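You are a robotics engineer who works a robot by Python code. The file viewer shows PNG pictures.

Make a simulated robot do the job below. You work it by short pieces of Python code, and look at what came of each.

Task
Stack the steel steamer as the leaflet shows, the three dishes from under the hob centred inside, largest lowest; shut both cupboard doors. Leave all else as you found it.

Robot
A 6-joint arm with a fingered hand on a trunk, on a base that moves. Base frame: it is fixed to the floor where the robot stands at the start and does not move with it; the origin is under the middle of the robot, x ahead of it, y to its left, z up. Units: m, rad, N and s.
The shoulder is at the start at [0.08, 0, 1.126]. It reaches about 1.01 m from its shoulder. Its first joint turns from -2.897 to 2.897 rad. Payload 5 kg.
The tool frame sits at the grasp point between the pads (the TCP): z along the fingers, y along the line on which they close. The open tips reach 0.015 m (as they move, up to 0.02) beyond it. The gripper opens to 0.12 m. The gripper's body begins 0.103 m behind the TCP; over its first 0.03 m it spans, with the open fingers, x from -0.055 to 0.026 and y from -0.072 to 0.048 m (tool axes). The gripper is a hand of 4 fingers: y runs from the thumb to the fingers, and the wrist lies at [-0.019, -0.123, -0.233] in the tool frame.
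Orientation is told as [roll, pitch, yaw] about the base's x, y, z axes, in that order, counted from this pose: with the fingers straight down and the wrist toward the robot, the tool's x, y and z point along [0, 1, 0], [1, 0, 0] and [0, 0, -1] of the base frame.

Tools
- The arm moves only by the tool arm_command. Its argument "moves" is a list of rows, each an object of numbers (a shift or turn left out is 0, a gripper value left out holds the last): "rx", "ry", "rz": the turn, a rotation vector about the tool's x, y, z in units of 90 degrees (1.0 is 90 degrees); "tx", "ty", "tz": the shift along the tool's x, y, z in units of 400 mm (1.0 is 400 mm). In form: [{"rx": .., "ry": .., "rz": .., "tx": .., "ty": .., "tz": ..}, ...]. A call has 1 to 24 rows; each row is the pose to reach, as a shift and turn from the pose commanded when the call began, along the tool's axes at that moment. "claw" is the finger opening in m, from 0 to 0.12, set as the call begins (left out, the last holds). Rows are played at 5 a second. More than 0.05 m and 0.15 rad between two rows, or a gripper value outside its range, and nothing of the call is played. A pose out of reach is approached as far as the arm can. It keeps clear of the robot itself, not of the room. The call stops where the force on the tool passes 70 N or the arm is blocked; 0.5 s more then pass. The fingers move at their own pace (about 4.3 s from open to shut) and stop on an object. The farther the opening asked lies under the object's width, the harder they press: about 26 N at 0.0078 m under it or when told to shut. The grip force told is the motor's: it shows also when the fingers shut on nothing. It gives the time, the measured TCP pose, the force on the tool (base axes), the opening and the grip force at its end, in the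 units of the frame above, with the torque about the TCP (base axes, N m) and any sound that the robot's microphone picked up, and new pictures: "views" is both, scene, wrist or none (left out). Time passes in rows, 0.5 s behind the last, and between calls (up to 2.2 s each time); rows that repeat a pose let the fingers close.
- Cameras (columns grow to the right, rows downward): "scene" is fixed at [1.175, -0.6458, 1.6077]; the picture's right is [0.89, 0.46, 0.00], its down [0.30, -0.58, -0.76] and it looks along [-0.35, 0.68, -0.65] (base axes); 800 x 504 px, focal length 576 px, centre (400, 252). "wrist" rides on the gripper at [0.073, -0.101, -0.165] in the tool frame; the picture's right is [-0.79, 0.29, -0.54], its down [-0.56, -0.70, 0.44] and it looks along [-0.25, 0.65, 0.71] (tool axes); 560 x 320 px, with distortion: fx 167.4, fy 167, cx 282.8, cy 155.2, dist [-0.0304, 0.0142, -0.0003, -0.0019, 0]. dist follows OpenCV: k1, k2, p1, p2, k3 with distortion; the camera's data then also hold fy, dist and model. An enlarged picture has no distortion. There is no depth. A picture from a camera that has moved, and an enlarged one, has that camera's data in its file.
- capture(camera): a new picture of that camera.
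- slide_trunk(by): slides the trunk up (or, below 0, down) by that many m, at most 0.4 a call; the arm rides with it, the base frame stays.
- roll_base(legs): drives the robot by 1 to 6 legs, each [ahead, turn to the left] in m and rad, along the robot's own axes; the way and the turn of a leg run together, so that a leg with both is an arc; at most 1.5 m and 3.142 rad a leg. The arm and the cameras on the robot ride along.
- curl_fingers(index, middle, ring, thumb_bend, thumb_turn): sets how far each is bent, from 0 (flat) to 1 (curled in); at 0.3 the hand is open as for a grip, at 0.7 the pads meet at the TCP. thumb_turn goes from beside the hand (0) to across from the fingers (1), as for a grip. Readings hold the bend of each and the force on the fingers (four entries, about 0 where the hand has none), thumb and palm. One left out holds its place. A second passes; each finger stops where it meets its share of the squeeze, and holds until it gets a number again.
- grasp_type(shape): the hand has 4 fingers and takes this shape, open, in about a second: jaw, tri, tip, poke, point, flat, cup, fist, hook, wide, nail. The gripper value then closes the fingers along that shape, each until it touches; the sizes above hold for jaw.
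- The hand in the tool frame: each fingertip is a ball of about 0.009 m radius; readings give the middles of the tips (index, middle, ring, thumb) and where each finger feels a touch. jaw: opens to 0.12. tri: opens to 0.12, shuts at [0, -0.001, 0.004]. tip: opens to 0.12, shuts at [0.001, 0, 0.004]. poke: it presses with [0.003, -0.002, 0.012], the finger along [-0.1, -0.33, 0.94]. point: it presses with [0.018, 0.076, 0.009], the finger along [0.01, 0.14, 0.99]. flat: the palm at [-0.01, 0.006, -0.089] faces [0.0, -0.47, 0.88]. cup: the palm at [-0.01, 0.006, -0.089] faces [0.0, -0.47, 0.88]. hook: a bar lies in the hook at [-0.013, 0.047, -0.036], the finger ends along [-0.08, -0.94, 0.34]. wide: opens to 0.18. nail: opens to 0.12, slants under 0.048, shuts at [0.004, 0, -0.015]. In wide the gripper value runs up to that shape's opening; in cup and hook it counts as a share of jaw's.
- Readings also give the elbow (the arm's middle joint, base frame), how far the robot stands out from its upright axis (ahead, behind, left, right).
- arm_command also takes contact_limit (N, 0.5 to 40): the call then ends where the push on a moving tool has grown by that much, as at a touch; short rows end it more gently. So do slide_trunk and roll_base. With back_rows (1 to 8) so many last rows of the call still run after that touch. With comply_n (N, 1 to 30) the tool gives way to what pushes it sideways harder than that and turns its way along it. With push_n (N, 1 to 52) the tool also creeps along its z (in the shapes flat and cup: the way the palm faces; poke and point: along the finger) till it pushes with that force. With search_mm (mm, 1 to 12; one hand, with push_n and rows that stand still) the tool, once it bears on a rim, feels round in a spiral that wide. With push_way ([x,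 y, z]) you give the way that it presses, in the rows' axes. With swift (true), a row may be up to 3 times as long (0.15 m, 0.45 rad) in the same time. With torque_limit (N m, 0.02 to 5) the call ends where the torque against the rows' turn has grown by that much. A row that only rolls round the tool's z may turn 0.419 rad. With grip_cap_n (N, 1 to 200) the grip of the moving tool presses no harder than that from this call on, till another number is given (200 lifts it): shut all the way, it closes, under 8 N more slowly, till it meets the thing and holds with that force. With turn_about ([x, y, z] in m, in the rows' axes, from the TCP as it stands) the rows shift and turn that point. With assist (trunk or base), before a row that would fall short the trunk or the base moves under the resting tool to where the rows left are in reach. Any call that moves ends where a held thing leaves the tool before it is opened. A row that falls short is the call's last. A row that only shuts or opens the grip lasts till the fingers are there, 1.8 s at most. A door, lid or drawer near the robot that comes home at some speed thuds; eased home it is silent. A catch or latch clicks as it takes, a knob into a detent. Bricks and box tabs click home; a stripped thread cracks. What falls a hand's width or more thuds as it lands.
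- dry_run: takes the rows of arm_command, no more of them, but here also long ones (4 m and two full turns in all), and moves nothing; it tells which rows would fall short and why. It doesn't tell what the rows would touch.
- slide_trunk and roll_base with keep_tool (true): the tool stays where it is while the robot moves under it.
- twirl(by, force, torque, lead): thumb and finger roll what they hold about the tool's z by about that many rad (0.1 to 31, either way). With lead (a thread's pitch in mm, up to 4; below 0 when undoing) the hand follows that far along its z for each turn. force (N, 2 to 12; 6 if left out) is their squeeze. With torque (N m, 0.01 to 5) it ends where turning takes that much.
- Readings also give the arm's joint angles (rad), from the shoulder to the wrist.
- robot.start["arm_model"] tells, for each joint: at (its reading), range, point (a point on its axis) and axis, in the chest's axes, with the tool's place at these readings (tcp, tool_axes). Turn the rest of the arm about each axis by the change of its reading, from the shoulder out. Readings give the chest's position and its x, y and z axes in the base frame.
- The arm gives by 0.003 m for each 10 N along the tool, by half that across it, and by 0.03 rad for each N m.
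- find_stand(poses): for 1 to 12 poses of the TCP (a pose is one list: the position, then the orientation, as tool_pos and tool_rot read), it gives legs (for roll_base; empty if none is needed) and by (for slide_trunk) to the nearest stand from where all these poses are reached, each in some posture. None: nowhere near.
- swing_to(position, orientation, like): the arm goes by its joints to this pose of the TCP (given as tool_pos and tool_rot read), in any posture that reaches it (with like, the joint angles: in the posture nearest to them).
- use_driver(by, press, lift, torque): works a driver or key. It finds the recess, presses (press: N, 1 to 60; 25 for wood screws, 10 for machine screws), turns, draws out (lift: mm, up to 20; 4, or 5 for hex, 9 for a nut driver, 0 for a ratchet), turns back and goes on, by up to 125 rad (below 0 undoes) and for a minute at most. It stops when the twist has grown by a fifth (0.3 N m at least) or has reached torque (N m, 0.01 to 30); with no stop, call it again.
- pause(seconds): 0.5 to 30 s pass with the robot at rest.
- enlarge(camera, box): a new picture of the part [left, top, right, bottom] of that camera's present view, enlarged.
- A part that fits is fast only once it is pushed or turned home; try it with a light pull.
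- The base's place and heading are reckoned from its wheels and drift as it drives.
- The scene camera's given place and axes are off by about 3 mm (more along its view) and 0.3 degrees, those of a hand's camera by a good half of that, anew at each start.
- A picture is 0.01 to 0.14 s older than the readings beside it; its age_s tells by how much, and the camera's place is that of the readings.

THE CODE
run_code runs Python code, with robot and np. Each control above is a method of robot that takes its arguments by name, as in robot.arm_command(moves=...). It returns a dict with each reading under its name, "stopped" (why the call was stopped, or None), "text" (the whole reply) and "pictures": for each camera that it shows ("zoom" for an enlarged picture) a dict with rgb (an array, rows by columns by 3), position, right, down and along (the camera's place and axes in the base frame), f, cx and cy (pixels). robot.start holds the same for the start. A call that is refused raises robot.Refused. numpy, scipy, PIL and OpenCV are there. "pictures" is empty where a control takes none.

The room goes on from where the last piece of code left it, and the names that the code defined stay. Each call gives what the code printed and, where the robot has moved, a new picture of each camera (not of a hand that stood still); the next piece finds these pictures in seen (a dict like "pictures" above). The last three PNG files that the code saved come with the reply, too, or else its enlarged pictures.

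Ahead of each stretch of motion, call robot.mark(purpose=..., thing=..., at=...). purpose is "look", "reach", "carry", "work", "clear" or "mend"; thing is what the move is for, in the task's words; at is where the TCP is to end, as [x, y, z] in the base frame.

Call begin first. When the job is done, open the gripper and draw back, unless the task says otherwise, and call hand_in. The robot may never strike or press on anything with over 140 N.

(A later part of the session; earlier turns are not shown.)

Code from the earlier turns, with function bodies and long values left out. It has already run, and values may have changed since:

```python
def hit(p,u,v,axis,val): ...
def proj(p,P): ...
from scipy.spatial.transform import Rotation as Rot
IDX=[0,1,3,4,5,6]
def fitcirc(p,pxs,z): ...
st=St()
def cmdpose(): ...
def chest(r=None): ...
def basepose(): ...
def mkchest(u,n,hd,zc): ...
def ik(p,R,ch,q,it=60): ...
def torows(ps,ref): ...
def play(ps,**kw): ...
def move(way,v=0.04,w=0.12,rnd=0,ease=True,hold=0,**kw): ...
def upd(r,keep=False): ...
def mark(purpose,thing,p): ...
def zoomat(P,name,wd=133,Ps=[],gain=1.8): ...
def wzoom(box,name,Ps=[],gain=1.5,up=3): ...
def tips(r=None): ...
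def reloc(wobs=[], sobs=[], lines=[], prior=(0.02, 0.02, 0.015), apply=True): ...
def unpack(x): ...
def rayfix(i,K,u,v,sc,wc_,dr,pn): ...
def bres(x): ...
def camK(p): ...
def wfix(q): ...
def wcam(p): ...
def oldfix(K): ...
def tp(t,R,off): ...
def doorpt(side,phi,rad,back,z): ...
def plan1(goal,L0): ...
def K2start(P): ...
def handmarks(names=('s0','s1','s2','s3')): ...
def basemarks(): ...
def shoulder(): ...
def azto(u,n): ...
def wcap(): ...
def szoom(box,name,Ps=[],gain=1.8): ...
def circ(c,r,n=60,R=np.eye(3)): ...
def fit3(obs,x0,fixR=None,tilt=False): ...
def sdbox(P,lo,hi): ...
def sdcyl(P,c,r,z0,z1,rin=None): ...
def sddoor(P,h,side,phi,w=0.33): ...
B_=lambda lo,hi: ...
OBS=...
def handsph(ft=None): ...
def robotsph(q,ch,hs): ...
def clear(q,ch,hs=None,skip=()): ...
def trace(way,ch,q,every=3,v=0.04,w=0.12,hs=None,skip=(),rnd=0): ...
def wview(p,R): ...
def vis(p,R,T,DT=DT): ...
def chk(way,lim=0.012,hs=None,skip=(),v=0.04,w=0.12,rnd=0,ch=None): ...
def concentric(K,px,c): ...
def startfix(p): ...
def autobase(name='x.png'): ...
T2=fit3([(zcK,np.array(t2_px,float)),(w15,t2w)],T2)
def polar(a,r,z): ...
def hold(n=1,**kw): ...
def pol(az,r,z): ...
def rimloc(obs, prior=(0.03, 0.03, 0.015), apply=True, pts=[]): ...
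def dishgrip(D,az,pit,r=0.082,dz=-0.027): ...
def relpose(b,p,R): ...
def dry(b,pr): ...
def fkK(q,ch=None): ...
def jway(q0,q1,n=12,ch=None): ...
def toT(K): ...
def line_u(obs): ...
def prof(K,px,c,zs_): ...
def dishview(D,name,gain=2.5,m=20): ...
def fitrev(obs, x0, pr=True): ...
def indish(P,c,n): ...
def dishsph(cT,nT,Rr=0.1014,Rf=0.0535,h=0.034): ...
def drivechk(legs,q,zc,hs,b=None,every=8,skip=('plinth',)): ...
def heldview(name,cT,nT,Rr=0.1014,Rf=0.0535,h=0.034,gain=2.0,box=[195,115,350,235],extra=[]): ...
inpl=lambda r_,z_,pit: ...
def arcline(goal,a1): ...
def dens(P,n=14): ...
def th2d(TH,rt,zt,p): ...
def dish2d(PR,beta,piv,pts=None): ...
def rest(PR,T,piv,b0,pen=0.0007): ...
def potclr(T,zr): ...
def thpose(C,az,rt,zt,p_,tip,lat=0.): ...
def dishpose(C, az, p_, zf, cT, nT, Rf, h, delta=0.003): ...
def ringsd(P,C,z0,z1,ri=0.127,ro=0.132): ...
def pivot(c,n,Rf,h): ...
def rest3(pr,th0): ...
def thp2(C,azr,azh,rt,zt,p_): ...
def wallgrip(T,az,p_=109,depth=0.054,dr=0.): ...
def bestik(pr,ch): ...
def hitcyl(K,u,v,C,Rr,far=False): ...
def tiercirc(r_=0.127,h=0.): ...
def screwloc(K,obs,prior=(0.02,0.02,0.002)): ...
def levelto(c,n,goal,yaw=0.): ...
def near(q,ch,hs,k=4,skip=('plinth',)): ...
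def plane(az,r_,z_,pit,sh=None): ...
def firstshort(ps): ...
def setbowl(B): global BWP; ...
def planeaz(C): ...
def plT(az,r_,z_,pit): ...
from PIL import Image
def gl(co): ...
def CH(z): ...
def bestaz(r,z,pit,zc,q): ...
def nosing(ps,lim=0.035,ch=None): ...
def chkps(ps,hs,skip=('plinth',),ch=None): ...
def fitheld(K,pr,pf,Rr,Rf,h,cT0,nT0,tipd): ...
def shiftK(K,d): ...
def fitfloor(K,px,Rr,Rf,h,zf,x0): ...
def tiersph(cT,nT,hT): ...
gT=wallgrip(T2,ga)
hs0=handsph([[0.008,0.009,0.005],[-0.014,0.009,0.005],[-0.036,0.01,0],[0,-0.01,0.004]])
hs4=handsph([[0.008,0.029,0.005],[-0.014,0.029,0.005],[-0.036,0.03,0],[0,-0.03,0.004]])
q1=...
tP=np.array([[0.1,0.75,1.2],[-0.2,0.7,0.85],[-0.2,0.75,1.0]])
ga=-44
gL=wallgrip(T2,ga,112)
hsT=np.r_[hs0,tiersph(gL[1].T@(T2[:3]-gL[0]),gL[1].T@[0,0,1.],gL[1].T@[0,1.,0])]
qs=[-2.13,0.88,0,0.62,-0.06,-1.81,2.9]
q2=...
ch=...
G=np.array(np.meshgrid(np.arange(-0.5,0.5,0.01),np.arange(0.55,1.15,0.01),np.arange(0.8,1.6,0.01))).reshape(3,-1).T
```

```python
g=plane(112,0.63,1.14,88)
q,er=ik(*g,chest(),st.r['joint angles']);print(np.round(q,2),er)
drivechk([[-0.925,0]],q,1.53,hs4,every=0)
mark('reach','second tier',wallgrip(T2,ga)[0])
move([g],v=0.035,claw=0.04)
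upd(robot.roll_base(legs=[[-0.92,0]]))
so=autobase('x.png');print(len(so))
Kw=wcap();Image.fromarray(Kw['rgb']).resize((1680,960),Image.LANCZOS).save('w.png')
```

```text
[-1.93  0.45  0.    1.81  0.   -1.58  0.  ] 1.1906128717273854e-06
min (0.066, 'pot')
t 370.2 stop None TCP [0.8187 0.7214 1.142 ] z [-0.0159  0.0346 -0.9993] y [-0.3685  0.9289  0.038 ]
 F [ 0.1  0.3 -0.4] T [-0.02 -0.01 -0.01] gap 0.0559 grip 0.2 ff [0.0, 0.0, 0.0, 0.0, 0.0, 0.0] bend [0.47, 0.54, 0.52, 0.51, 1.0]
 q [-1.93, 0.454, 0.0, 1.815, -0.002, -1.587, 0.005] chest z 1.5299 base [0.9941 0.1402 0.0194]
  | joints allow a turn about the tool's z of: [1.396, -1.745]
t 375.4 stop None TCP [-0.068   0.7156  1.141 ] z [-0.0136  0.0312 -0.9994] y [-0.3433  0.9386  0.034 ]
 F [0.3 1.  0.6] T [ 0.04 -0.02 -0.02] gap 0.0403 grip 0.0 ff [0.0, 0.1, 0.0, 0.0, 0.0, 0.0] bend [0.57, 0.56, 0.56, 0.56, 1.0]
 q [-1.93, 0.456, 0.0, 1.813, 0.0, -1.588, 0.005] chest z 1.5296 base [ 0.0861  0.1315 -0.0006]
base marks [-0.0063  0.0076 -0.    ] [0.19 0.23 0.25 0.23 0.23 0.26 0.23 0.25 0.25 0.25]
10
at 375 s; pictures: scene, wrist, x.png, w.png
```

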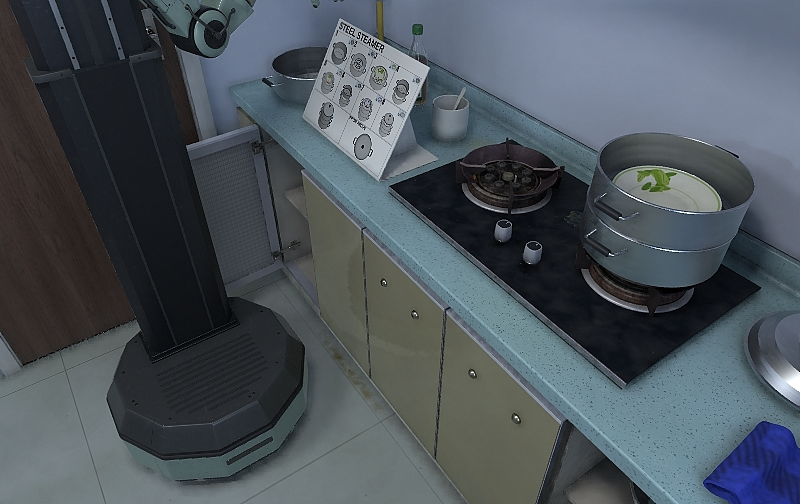

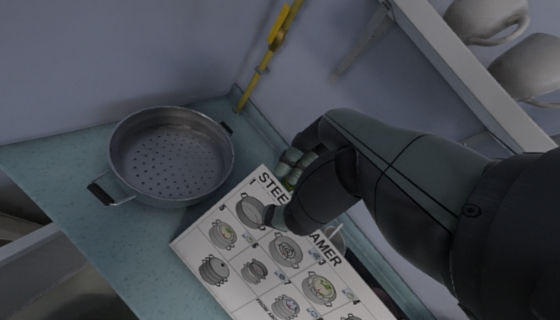

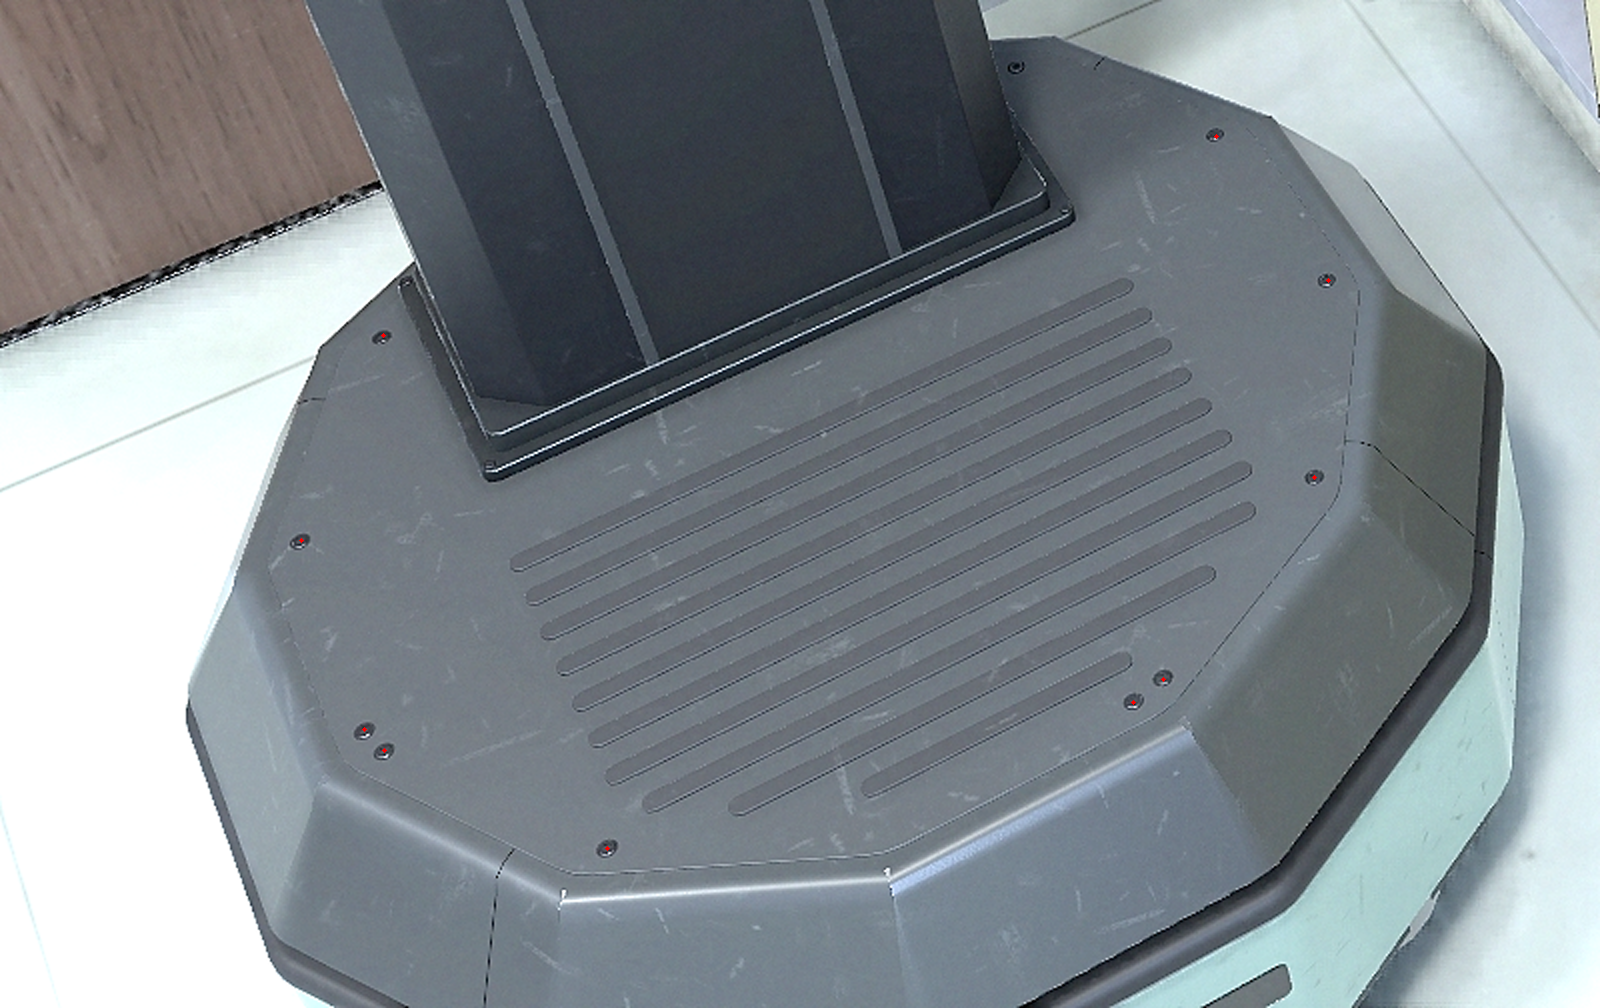

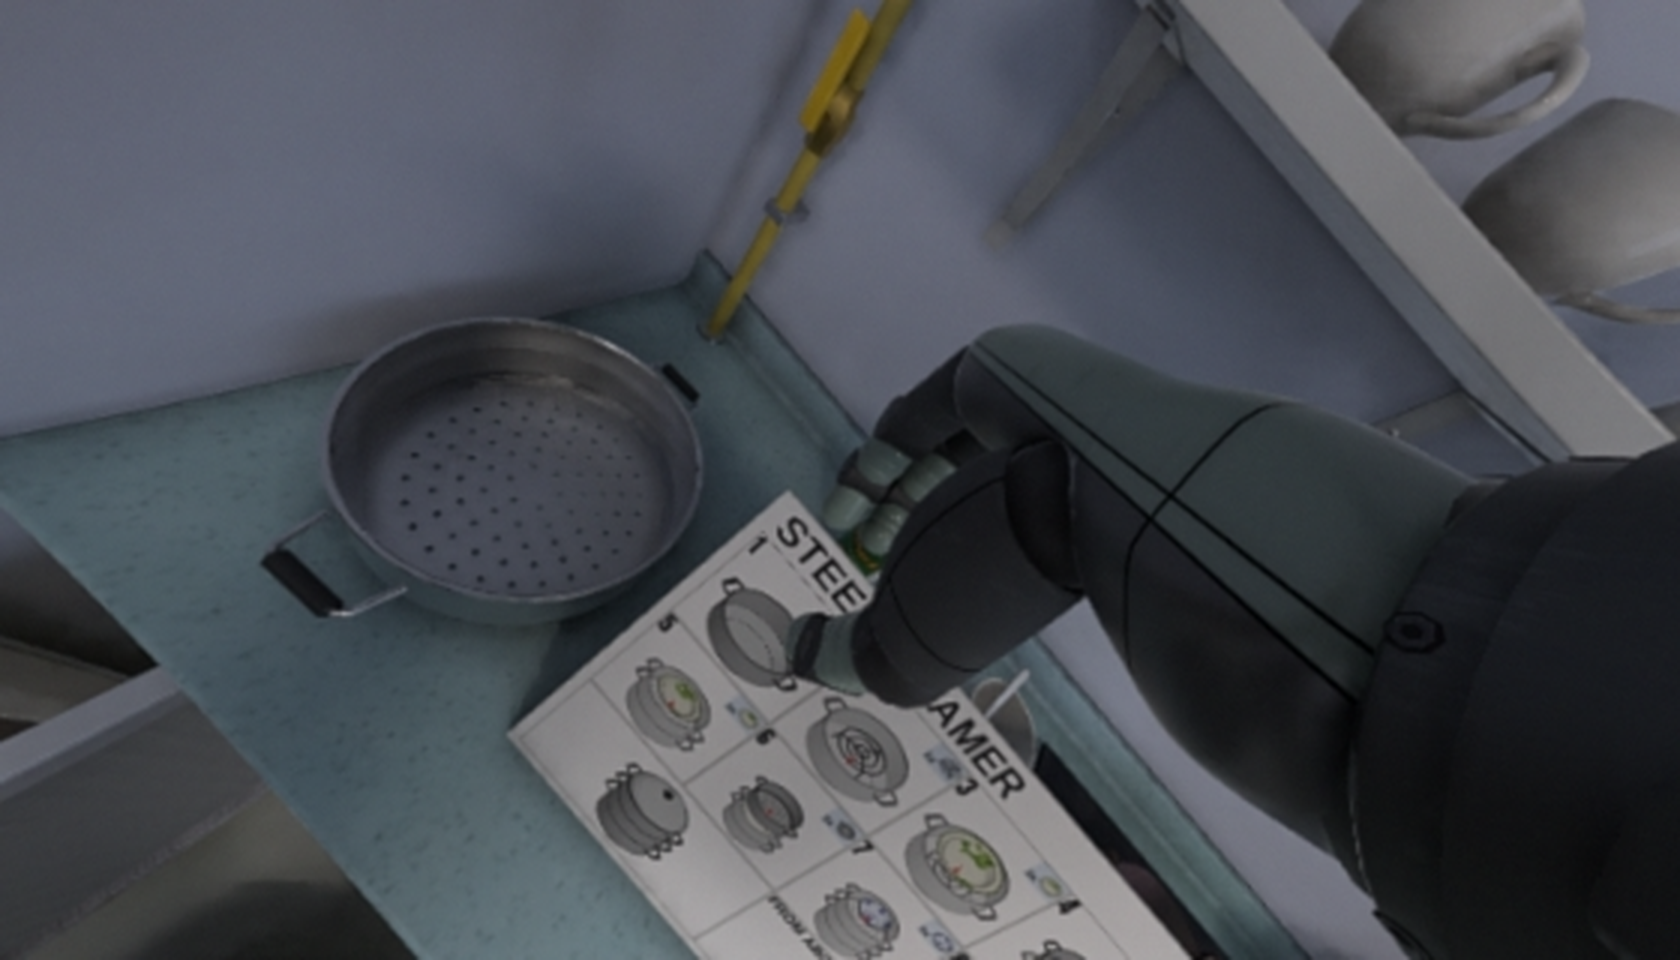

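```python
fx=reloc([],so,prior=(.05,.05,.08));print(basepose(),chest()[0],shoulder())
Kt=wzoom([70,85,290,260],'w.png',circ(T2[:3],0.132),gain=1.8)
Kw=wcap()
print('bracket foot',hit(Kw,998/3,235/3,1,1.13),'valve',hit(Kw,808/3,120/3,1,1.07),'leaflet',hit(Kw,510/3,735/3,2,0.80),hit(Kw,788/3,490/3,2,1.063))
Kl=wzoom([190,180,370,320],'l.png',gain=1.6)
```

```text
reloc [-0.0063  0.0076  0.    ] sd [0.0017 0.0007 0.0026] res [-0.   0.   0.  -0.   0.   0.  -0.   0.   0.  -0.  -0.   0.  -0.  -0.
  0.   0.  -0.  -0.   0.  -0.  -0.   0.  -0.  -0.   0.  -0.  -0.   0.
 -0.  -0.  -0.1  0.2  0. ]
[ 0.0798  0.1391 -0.0006] [0.0831 0.1369 1.5296] [0.1631 0.1366 1.5297]
bracket foot [-0.1766  1.13    1.1534] valve [-0.3762  1.07    1.11  ] leaflet [-0.1131  0.6435  0.8   ] [-0.1143  0.7937  1.063 ]
at 375 s; pictures: w.png, l.png
```

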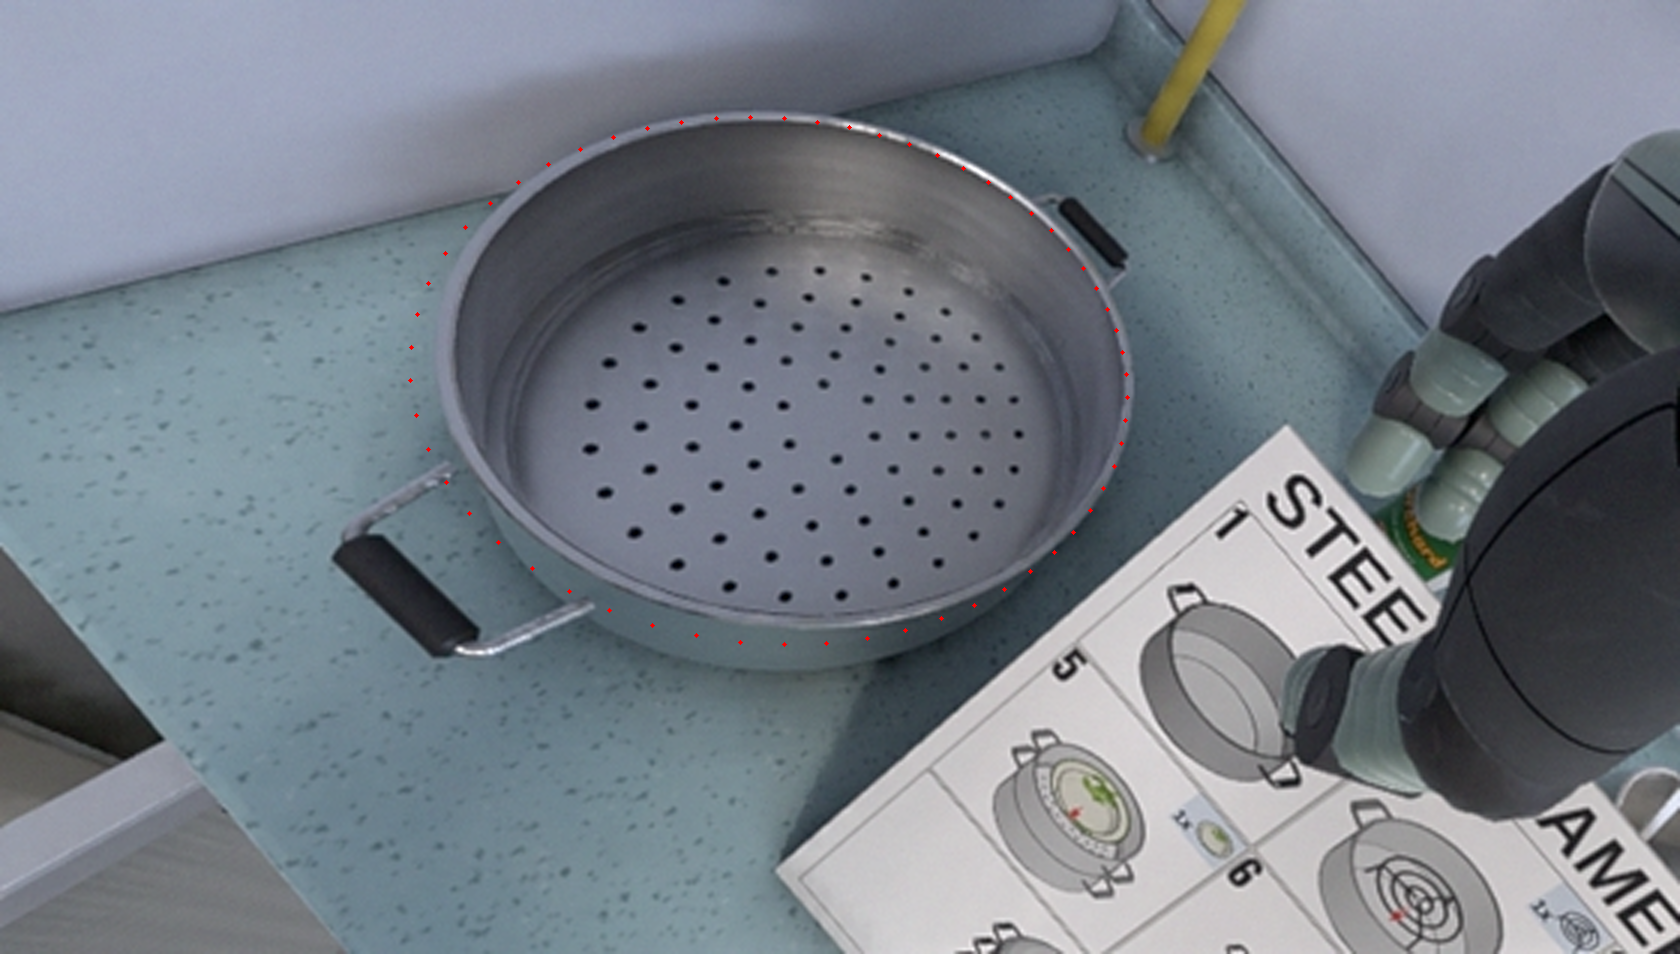

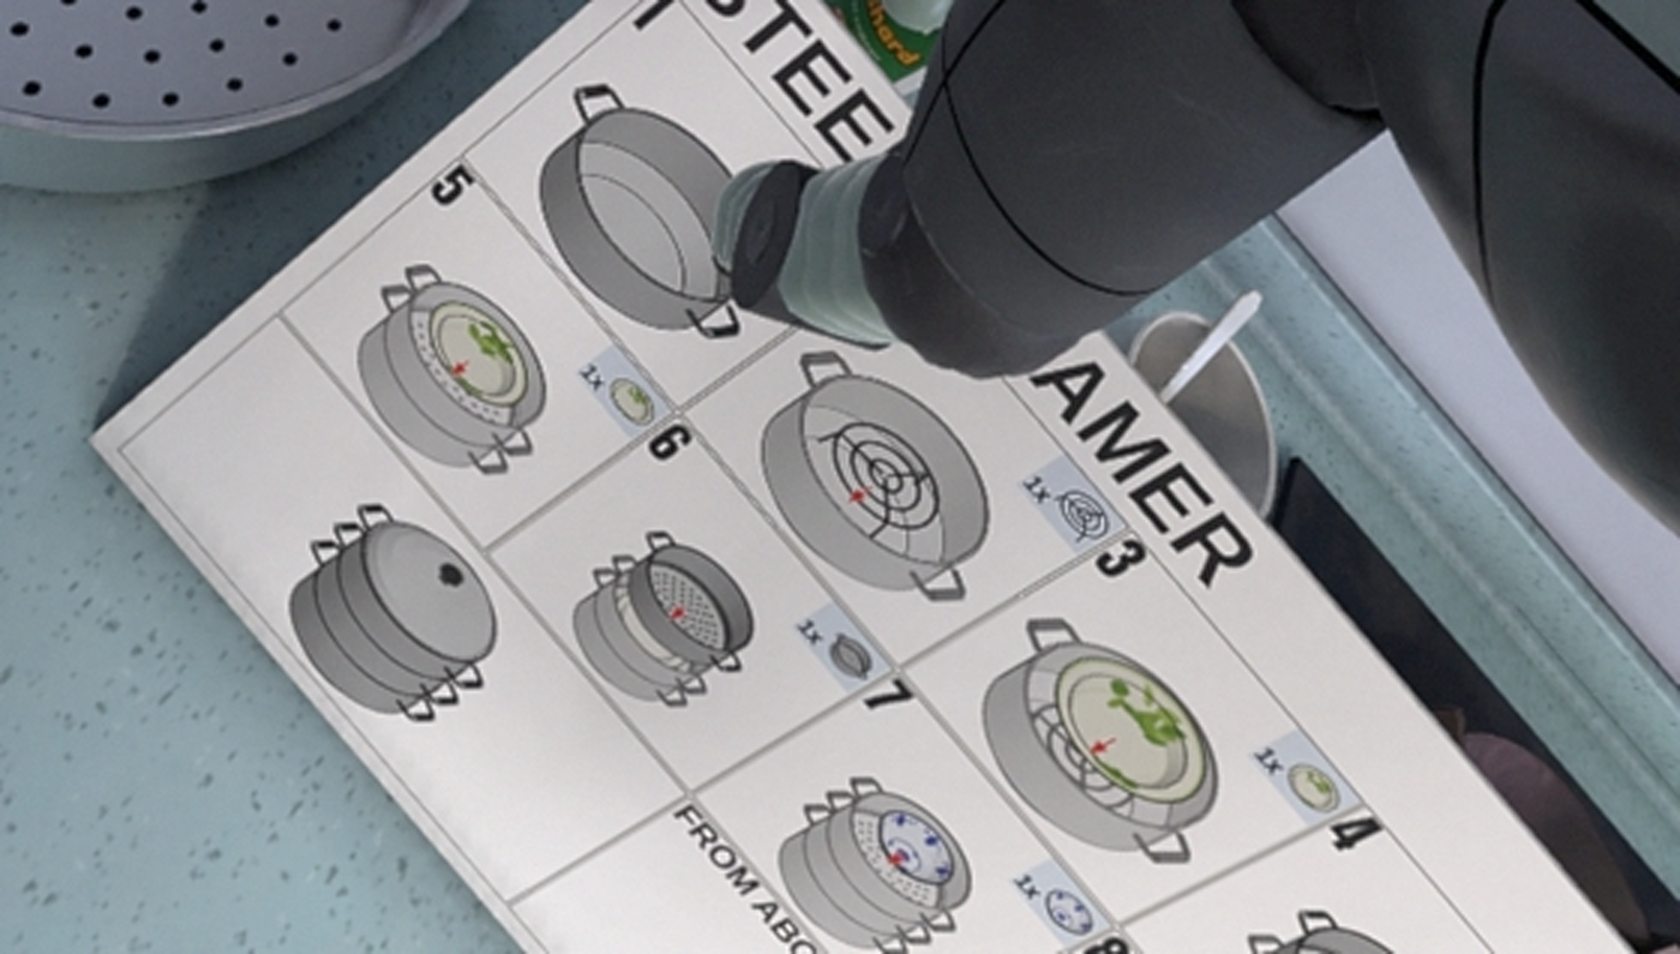

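```python
pw=np.array([(750,111),(640,133),(540,180),(465,255),(437,360),(460,460),(530,545),(640,605),(780,630),(900,620),(1020,575),(1100,495),(1134,380),(1110,285),(1040,208),(940,147),(850,120)])/3
print(fitcirc(Kt,pw,0.891));ct,nt=fitrev([(Kt,pw,0.132,0)],[-0.275,0.775,0.891,0,0])
ho=np.array([(772,271),(678,300),(610,363),(591,448),(635,532),(729,586),(842,595),(938,562),(999,503),(1019,434),(999,367),(946,311),(866,277)])/3
print(fitcirc(Kt,ho,0.807),fitcirc(Kt,ho,0.803))
T2n=np.r_[fitcirc(Kt,pw,0.891)[0],0.891,0.132]
print(hitcyl(Kt,450/3,467/3,T2n,0.129),hitcyl(Kt,592/3,604/3,T2n,0.129))
h1=hit(Kt,405/3,594/3,2,0.875);h2=hit(Kt,1093/3,232/3,2,0.875);print(h1,h2,(h1+h2)/2,np.degrees(np.arctan2(*(h1-h2)[1::-1])))
print('wall',hit(Kt,0,315/3,2,0.798),hit(Kt,1090/3,52/3,2,0.798))
for zc in (1.36,1.38,1.40,1.42):
    q1,er=ik(*wallgrip(T2n,ga),CH(zc),qs,150);print(zc,np.round(q1[IDX],2),round(er,3),near(q1,CH(zc),hs4,2,('plinth','t2','top'))[0])
```

```text
(array([-0.2761,  0.774 ]), 0.132, 0.0012)
centre [-0.2775  0.7736  0.8882] tilt 2.4 toward -101 rms mm 0.86 sd [0.0003 0.0002 0.0006 0.0039 0.0039]
(array([-0.2775,  0.7744]), 0.0937, 0.0002) (array([-0.2789,  0.7759]), 0.0945, 0.0002)
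code134:2: RuntimeWarning: invalid value encountered in sqrt
  o,d=ray(K,u,v);a=d[:2]@d[:2];b=2*d[:2]@(o[:2]-C[:2]);c_=(o[:2]-C[:2])@(o[:2]-C[:2])-Rr**2;t=(-b+(1 if far else -1)*np.sqrt(b*b-4*a*c_))/2/a;P=o+t*d
(nan, nan) (-74.7, 0.8402)
[-0.2653  0.6104  0.875 ] [-0.2854  0.9325  0.875 ] [-0.2754  0.7715  0.875 ] -86.42891620201827
wall [-0.4584  0.5804  0.798 ] [-0.4566  1.1084  0.798 ]
1.36 [-2.18  0.9   0.66 -0.06 -1.87  2.93] 0.0 [(0.009, 'leaflet', 8), (0.053, 'fascia', 10)]
1.38 [-2.18  0.92  0.56 -0.06 -1.79  2.94] 0.0 [(0.009, 'leaflet', 8), (0.053, 'fascia', 15)]
1.4 [-2.18  0.97  0.41 -0.06 -1.69  2.95] 0.0 [(0.009, 'leaflet', 8), (0.053, 'fascia', 15)]
1.42 [-2.18  1.07  0.13 -0.06 -1.5   2.96] 0.004 [(0.011, 'leaflet', 8), (0.055, 'fascia', 15)]
at 375 s; pictures: none, as the robot has not moved
```

```python
T2n=np.array([-0.277,0.774,0.891,0.132]);zcG=1.385;dzT=chest()[0][2]-zcG
gT=wallgrip(T2n,ga,109,0.054,-0.002);pre=(gT[0]+[0,0,dzT],gT[1])
qp,er=ik(*pre,chest(),qs,150);qa=np.array(st.r['joint angles']);print(np.round(qp,2),er,pre[0])
N=24;ps=[]
for i in range(1,N+1):
    wt=np.ones(N);wt[0]=.6;wt[-2]=.75;wt[-1]=.35;f=np.cumsum(wt)[i-1]/wt.sum()
    qq=qa+(qp-qa)*f;f1=1-(1-f)**2;qq[0]=qa[0]+(qp[0]-qa[0])*f1-0.05*np.sin(np.pi*f);qq[3]=qa[3]+(qp[3]-qa[3])*f**1.3
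    ps.append(fkK(qq))
# blend out the small model offset at the start
d0=cmdpose()[0]-fkK(qa)[0];ps=[(p_+d0*(1-(i+1)/N),R_) for i,(p_,R_) in enumerate(ps)];ps[-1]=pre
q=qa;prev=cmdpose()
for i,(p_,R_) in enumerate(ps):
    q,er=ik(p_,R_,chest(),q);st_=(round(np.linalg.norm(p_-prev[0]),3),round(Rot.from_matrix(prev[1].T@R_).magnitude(),3));prev=(p_,R_)
    if i%2: print(i,np.round(p_,3),np.round(q[IDX],2),st_,near(q,chest(),hs4,3)[0])
print(firstshort(ps))
o=robotsph(qp,CH(zcG),hs4);print(np.round(OBS['leaflet'](o[:,:3])-o[:,3],3))
```

```text
[-2.18  0.95  0.    0.49 -0.06 -1.75  2.94] 1.452124508073828e-05 [-0.1854  0.6855  0.981 ]
1 [-0.112  0.721  1.147] [-1.97  0.49  1.76 -0.   -1.6   0.21] (np.float64(0.024), 0.11) [(0.073, 'leaflet', 20), (0.144, 'wshelf', 18), (0.146, 'bottles', 19)]
3 [-0.156  0.717  1.146] [-2.03  0.54  1.68 -0.01 -1.61  0.47] (np.float64(0.021), 0.113) [(0.069, 'leaflet', 20), (0.147, 'bottles', 19), (0.152, 'wshelf', 18)]
5 [-0.194  0.714  1.139] [-2.07  0.58  1.59 -0.01 -1.62  0.73] (np.float64(0.019), 0.116) [(0.071, 'leaflet', 19), (0.149, 'bottles', 18), (0.156, 'wshelf', 8)]
7 [-0.227  0.711  1.128] [-2.11  0.62  1.49 -0.02 -1.64  0.99] (np.float64(0.016), 0.119) [(0.077, 'leaflet', 18), (0.15, 'bottles', 13), (0.156, 'wshelf', 6)]
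9 [-0.252  0.71   1.114] [-2.15  0.67  1.38 -0.03 -1.65  1.25] (np.float64(0.014), 0.122) [(0.079, 'leaflet', 18), (0.152, 'bottles', 8), (0.162, 'wallL', 4)]
11 [-0.268  0.71   1.096] [-2.17  0.71  1.26 -0.03 -1.67  1.51] (np.float64(0.012), 0.126) [(0.088, 'leaflet', 18), (0.148, 'wallL', 25), (0.154, 'bottles', 8)]
13 [-0.275  0.71   1.076] [-2.19  0.75  1.13 -0.04 -1.68  1.77] (np.float64(0.011), 0.13) [(0.092, 'leaflet', 6), (0.137, 'wallL', 25), (0.156, 't2', 20)]
15 [-0.272  0.71   1.054] [-2.2   0.8   1.   -0.04 -1.7   2.02] (np.float64(0.012), 0.135) [(0.084, 'leaflet', 6), (0.136, 't2', 20), (0.138, 'wallL', 25)]
17 [-0.259  0.708  1.031] [-2.2   0.84  0.86 -0.05 -1.71  2.28] (np.float64(0.014), 0.138) [(0.076, 'leaflet', 8), (0.115, 't2', 20), (0.133, 'wshelf', 4)]
19 [-0.236  0.703  1.009] [-2.2   0.88  0.72 -0.05 -1.72  2.54] (np.float64(0.017), 0.142) [(0.068, 'leaflet', 8), (0.093, 't2', 15), (0.129, 'wshelf', 4)]
21 [-0.205  0.693  0.99 ] [-2.19  0.93  0.57 -0.06 -1.74  2.8 ] (np.float64(0.02), 0.145) [(0.061, 'leaflet', 9), (0.073, 't2', 10), (0.134, 'wshelf', 4)]
23 [-0.185  0.685  0.981] [-2.18  0.95  0.49 -0.06 -1.75  2.94] (np.float64(0.008), 0.051) [(0.054, 'leaflet', 10), (0.068, 't2', 15), (0.141, 'wshelf', 4)]
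(15, "would fall short: row 16, 17, 18, 19, 20, 21, 22, 23, 24 (row 16: the arm would meet the robot's body; short by 0.014 m and 0.175 rad; another posture")
[0.071 0.052 0.066 0.033 0.02  0.05  0.026 0.018 0.009 0.016 0.03  0.047
 0.039 0.031 0.032 0.046 0.069 0.062 0.054 0.051 0.059 0.051 0.061 0.069
 0.073 0.077 0.653 0.594 0.535 0.476 0.417 0.358 0.299 0.211 0.182 0.152
 0.125 0.104 0.088 0.074 0.143]
at 375 s; pictures: scene, wrist
```

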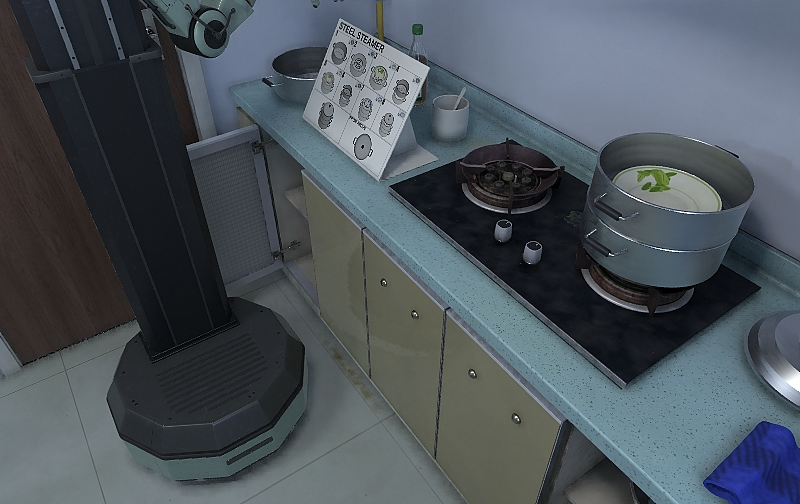

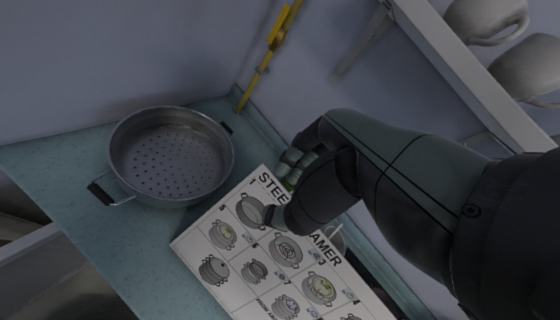

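```python
print(robot.dry_run(moves=torows(ps,cmdpose()))['text'][:700])
def tryq(qb):
    r=firstshort(jway(qa,qb,20));return 'ok' if r[0] is None else (r[0],np.round((qa+(np.array(qb)-qa)*(r[0]+1)/20)[IDX],2).tolist())
for j1 in (-1.9,-2.0,-2.06,-2.12,-2.18):
    print(j1,tryq([j1,1.0,0,0.49,-0.06,-1.75,2.94]),tryq([j1,1.0,0,0.49,-0.06,-1.75,0]),tryq([j1,1.0,0,0.75,-0.06,-1.99,2.9]))
```

```text
would fall short: row 16, 17, 18, 19, 20, 21, 22, 23, 24 (row 16: the arm would meet the robot's body; short by 0.014 m and 0.175 rad; another posture of the arm reaches the last pose; with assist the robot looks for a place from which the rows are in reach)
fingertips at the last pose, as now bent (base frame): [[0.25, 0.658, 0.967], [0.229, 0.653, 0.967], [0.209, 0.645, 0.971], [0.228, 0.71, 0.987]]
-1.9 ok ok ok
-2.0 ok ok ok
-2.06 ok ok ok
-2.12 ok ok ok
-2.18 ok ok ok
at 375 s; pictures: scene, wrist
```

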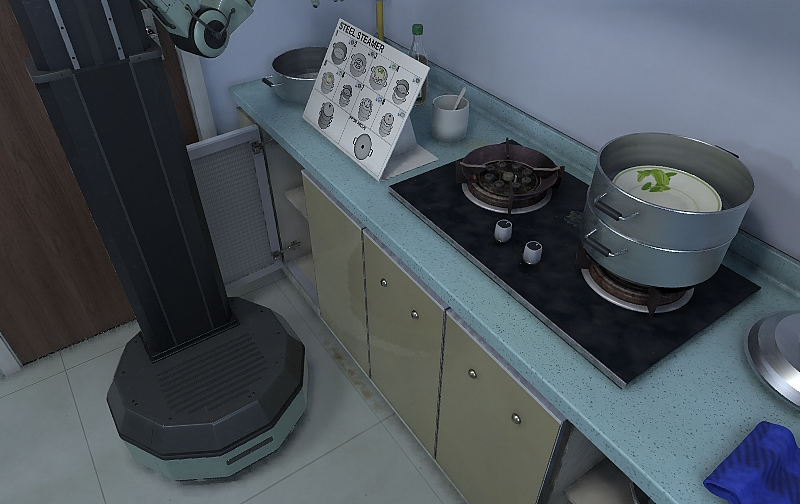

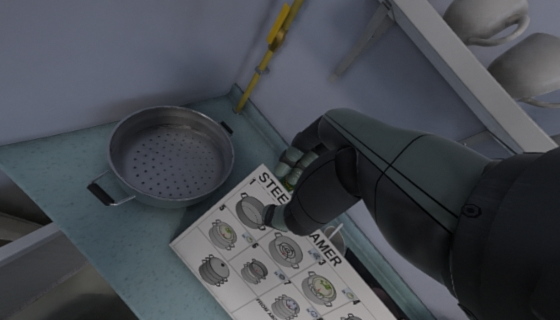

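```python
print(qp[0])
for j2 in (0.8,0.88,0.95):
    print(j2,[(j1,tryq([j1,j2,0,0.6,-0.06,-1.75,2.9])=='ok') for j1 in (-2.18,-2.19,-2.2,-2.22,-2.25)])
def mkturn(pre,N=24):
    qp,er=ik(*pre,chest(),qs,150);ps=[];wt=np.ones(N);wt[0]=.6;wt[-2]=.75;wt[-1]=.35
    for f in np.cumsum(wt)/wt.sum():
        qq=qa+(qp-qa)*f;qq[0]=qa[0]+(qp[0]-qa[0])*(1-(1-f)**1.5);qq[3]=qa[3]+(qp[3]-qa[3])*f**1.2;ps.append(fkK(qq))
    d0=cmdpose()[0]-fkK(qa)[0];ps=[(p_+d0*(1-(i+1)/N),R_) for i,(p_,R_) in enumerate(ps)];ps[-1]=pre;return ps
ps=mkturn(pre);print(chkps(ps,hs4),firstshort(ps))
```

```text
-2.1819001270245897
0.8 [(-2.18, True), (-2.19, True), (-2.2, False), (-2.22, False), (-2.25, False)]
0.88 [(-2.18, True), (-2.19, True), (-2.2, False), (-2.22, False), (-2.25, False)]
0.95 [(-2.18, True), (-2.19, True), (-2.2, False), (-2.22, False), (-2.25, False)]
code204:7: RuntimeWarning: invalid value encountered in scalar power
  qq=qa+(qp-qa)*f;qq[0]=qa[0]+(qp[0]-qa[0])*(1-(1-f)**1.5);qq[3]=qa[3]+(qp[3]-qa[3])*f**1.2;ps.append(fkK(qq))
((0.034, 'leaflet', 18, 9, 0.0), 0.0001) (None, 'ok')
at 375 s; pictures: scene, wrist
```

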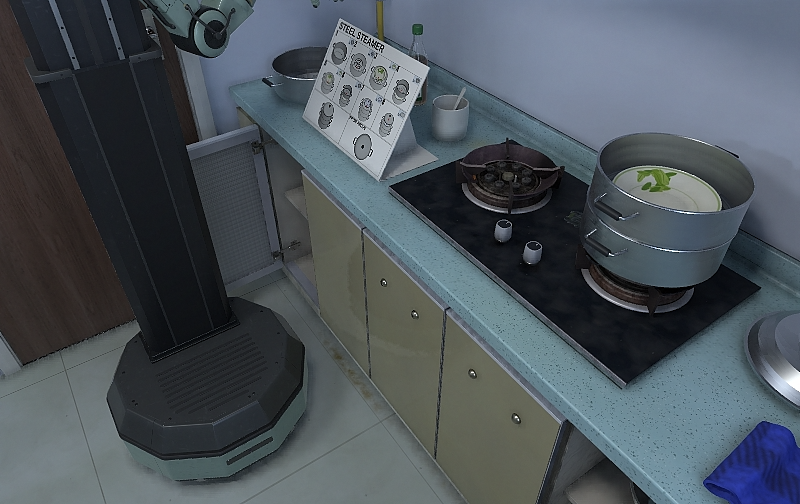

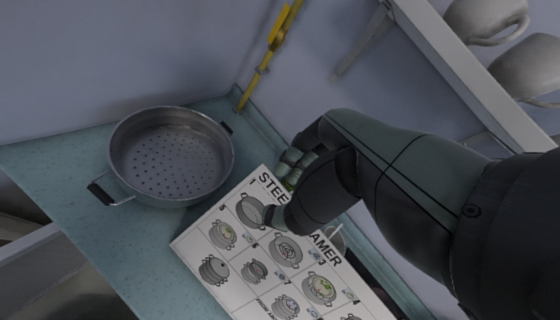

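```python
mark('reach','second tier',gT[0])
play(ps)
print(st.r['fingertips'],np.c_[np.linalg.norm(tips()[:,:2]-T2n[:2],axis=1),tips()[:,2]])
U=proj(wcap(),np.array(circ(T2n[:3],0.132)));print(U.min(0),U.max(0))
Kt=wzoom([110,130,430,320],'w.png',np.r_[circ(T2n[:3],0.132),tips()*[1,1,0]+[0,0,0.891]],gain=1.8)
```

```text
t 380.8 stop None TCP [-0.1834  0.6832  0.9817] z [-0.2412  0.2262 -0.9437] y [ 0.6804 -0.654  -0.3307]
 F [ 0.8 -0.1 -0.4] T [ 0.02  0.05 -0.02] gap 0.0399 grip 0.1 ff [0.1, 0.0, 0.0, 0.0, 0.1, 0.0] bend [0.57, 0.56, 0.57, 0.56, 1.0]
 q [-2.183, 0.918, 0.0, 0.56, -0.058, -1.782, 2.939] chest z 1.5286 base [ 0.0801  0.1391 -0.0006]
  | joints allow a turn about the tool's z of: [0.0, 0.0]
[[0.0083, 0.0287, 0.0051], [-0.0145, 0.0292, 0.0044], [-0.035, 0.0299, 0.0003], [0.0003, -0.0289, 0.0034]] [[0.156  0.9674]
 [0.1572 0.9679]
 [0.1625 0.9717]
 [0.102  0.988 ]]
[ 67.749 177.031] [294.1421 412.3306]
at 381 s; pictures: scene, wrist, w.png
```

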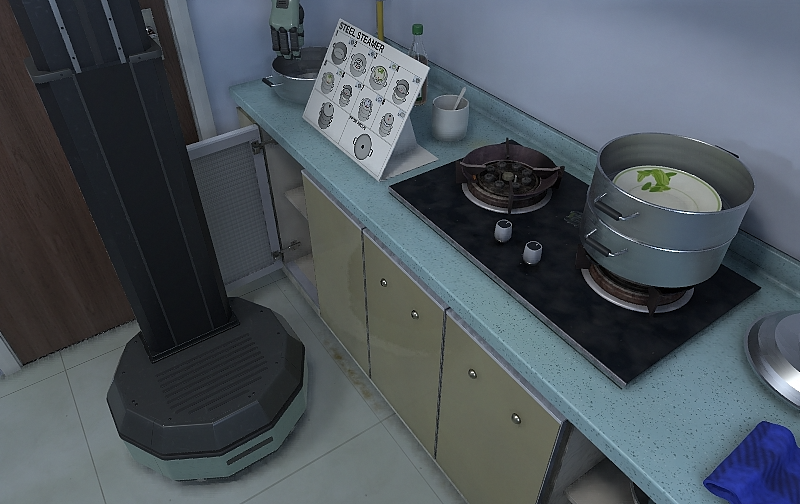

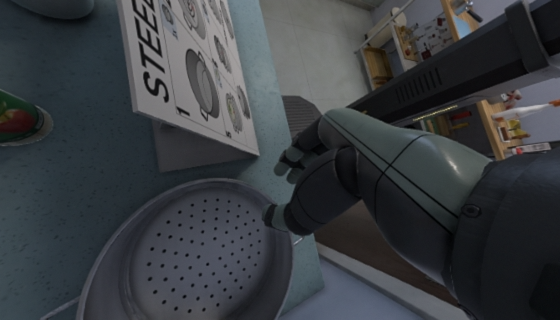

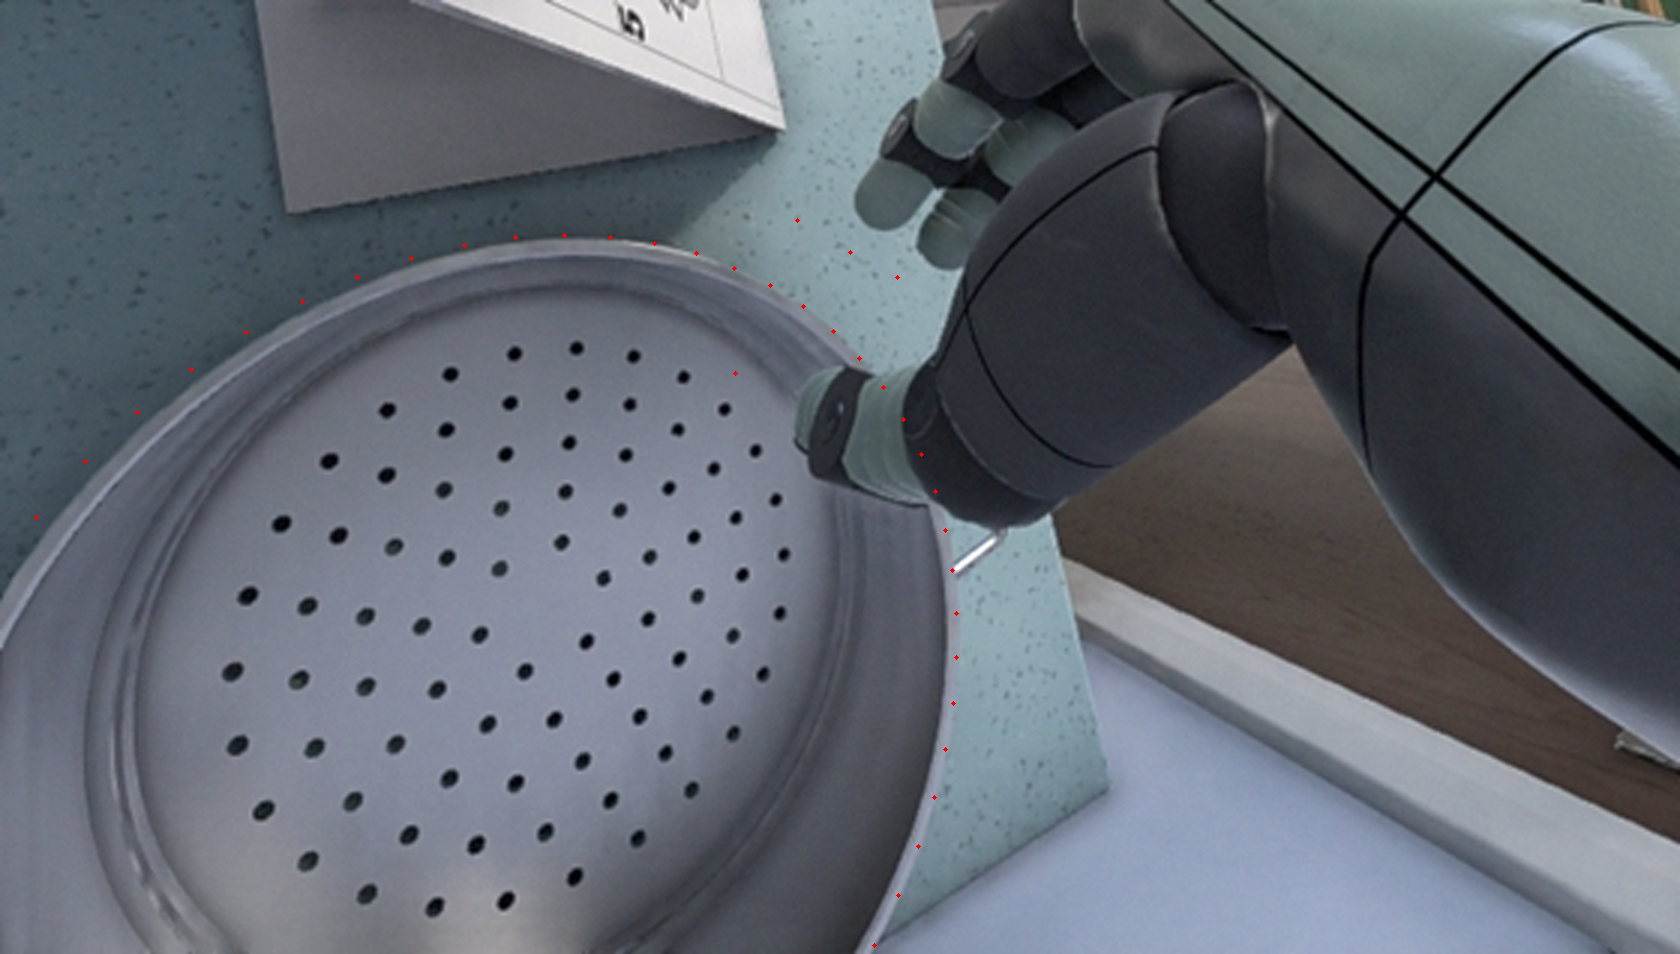

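```python
ho=np.array([(576,348),(450,374),(329,461),(248,596),(237,745),(308,861),(435,907),(575,877),(691,790),(763,674),(784,554),(755,451),(683,377)])/3
print(fitcirc(Kt,ho,0.807),hit(Kt,786/3,130/3,2,0.80),hit(Kt,287/3,213/3,2,0.80))
upd(robot.slide_trunk(by=-0.1445))
print(np.c_[np.linalg.norm(tips()[:,:2]-T2n[:2],axis=1),tips()[:,2]])
assert st.r['stopped'] is None and max(st.r['finger forces'])<2
hold(1,claw=0)
print(st.r['fingertips'],np.c_[np.linalg.norm(tips()[:,:2]-T2n[:2],axis=1),tips()[:,2]])
Ks=zoomat([-0.24,0.72,0.88],'s.png',133,circ(T2n[:3],0.132),gain=1.6)
```

```text
(array([-0.2774,  0.7715]), 0.093, 0.0001) [-0.1152  0.6369  0.8   ] [-0.1147  0.8315  0.8   ]
t 383.2 stop None TCP [-0.1832  0.6828  0.8377] z [-0.2396  0.2252 -0.9444] y [ 0.6822 -0.6531 -0.3288]
 F [ 0.8 -0.6 -1.2] T [-0.02  0.01 -0.02] gap 0.0399 grip 0.1 ff [0.1, 0.0, 0.1, 0.1, 0.0, 0.0] bend [0.57, 0.56, 0.57, 0.56, 1.0]
 q [-2.183, 0.922, 0.0, 0.55, -0.058, -1.775, 2.939] chest z 1.3865 base [ 0.0801  0.1391 -0.0006]
[[0.1565 0.8234]
 [0.1578 0.824 ]
 [0.1631 0.8277]
 [0.1025 0.844 ]]
t 385.6 stop None TCP [-0.184   0.6831  0.8369] z [-0.2272  0.2189 -0.9489] y [ 0.6855 -0.6562 -0.3155]
 F [-1.7  0.8  0. ] T [-0.16 -0.39  0.03] gap 0.0 grip 26.1 ff [19.9, 4.8, 2.7, 0.0, 25.4, 0.0] bend [0.7, 0.71, 0.72, 0.69, 1.0]
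 q [-2.185, 0.937, 0.0, 0.513, -0.065, -1.766, 2.943] chest z 1.3864 base [ 0.0801  0.1391 -0.0006]
  | mean force: [0.11, 0.03, 0.32]
  | touch: [[0.0028, 0.0014, 0.0075], [-0.0129, -0.0013, 0.0063], [-0.0327, -0.0045, 0.0021], [-0.0026, -0.0035, 0.0004]]
  | joints allow a turn about the tool's z of: [0.0, 0.0]
[[0.004, 0.0057, 0.0057], [-0.0149, 0.0048, 0.0033], [-0.0359, 0.0, 0.0005], [-0.0014, -0.0106, 0.0039]] [[0.1337 0.8297]
 [0.1345 0.8322]
 [0.1351 0.8364]
 [0.1188 0.8365]]
at 386 s; pictures: scene, wrist, s.png
```

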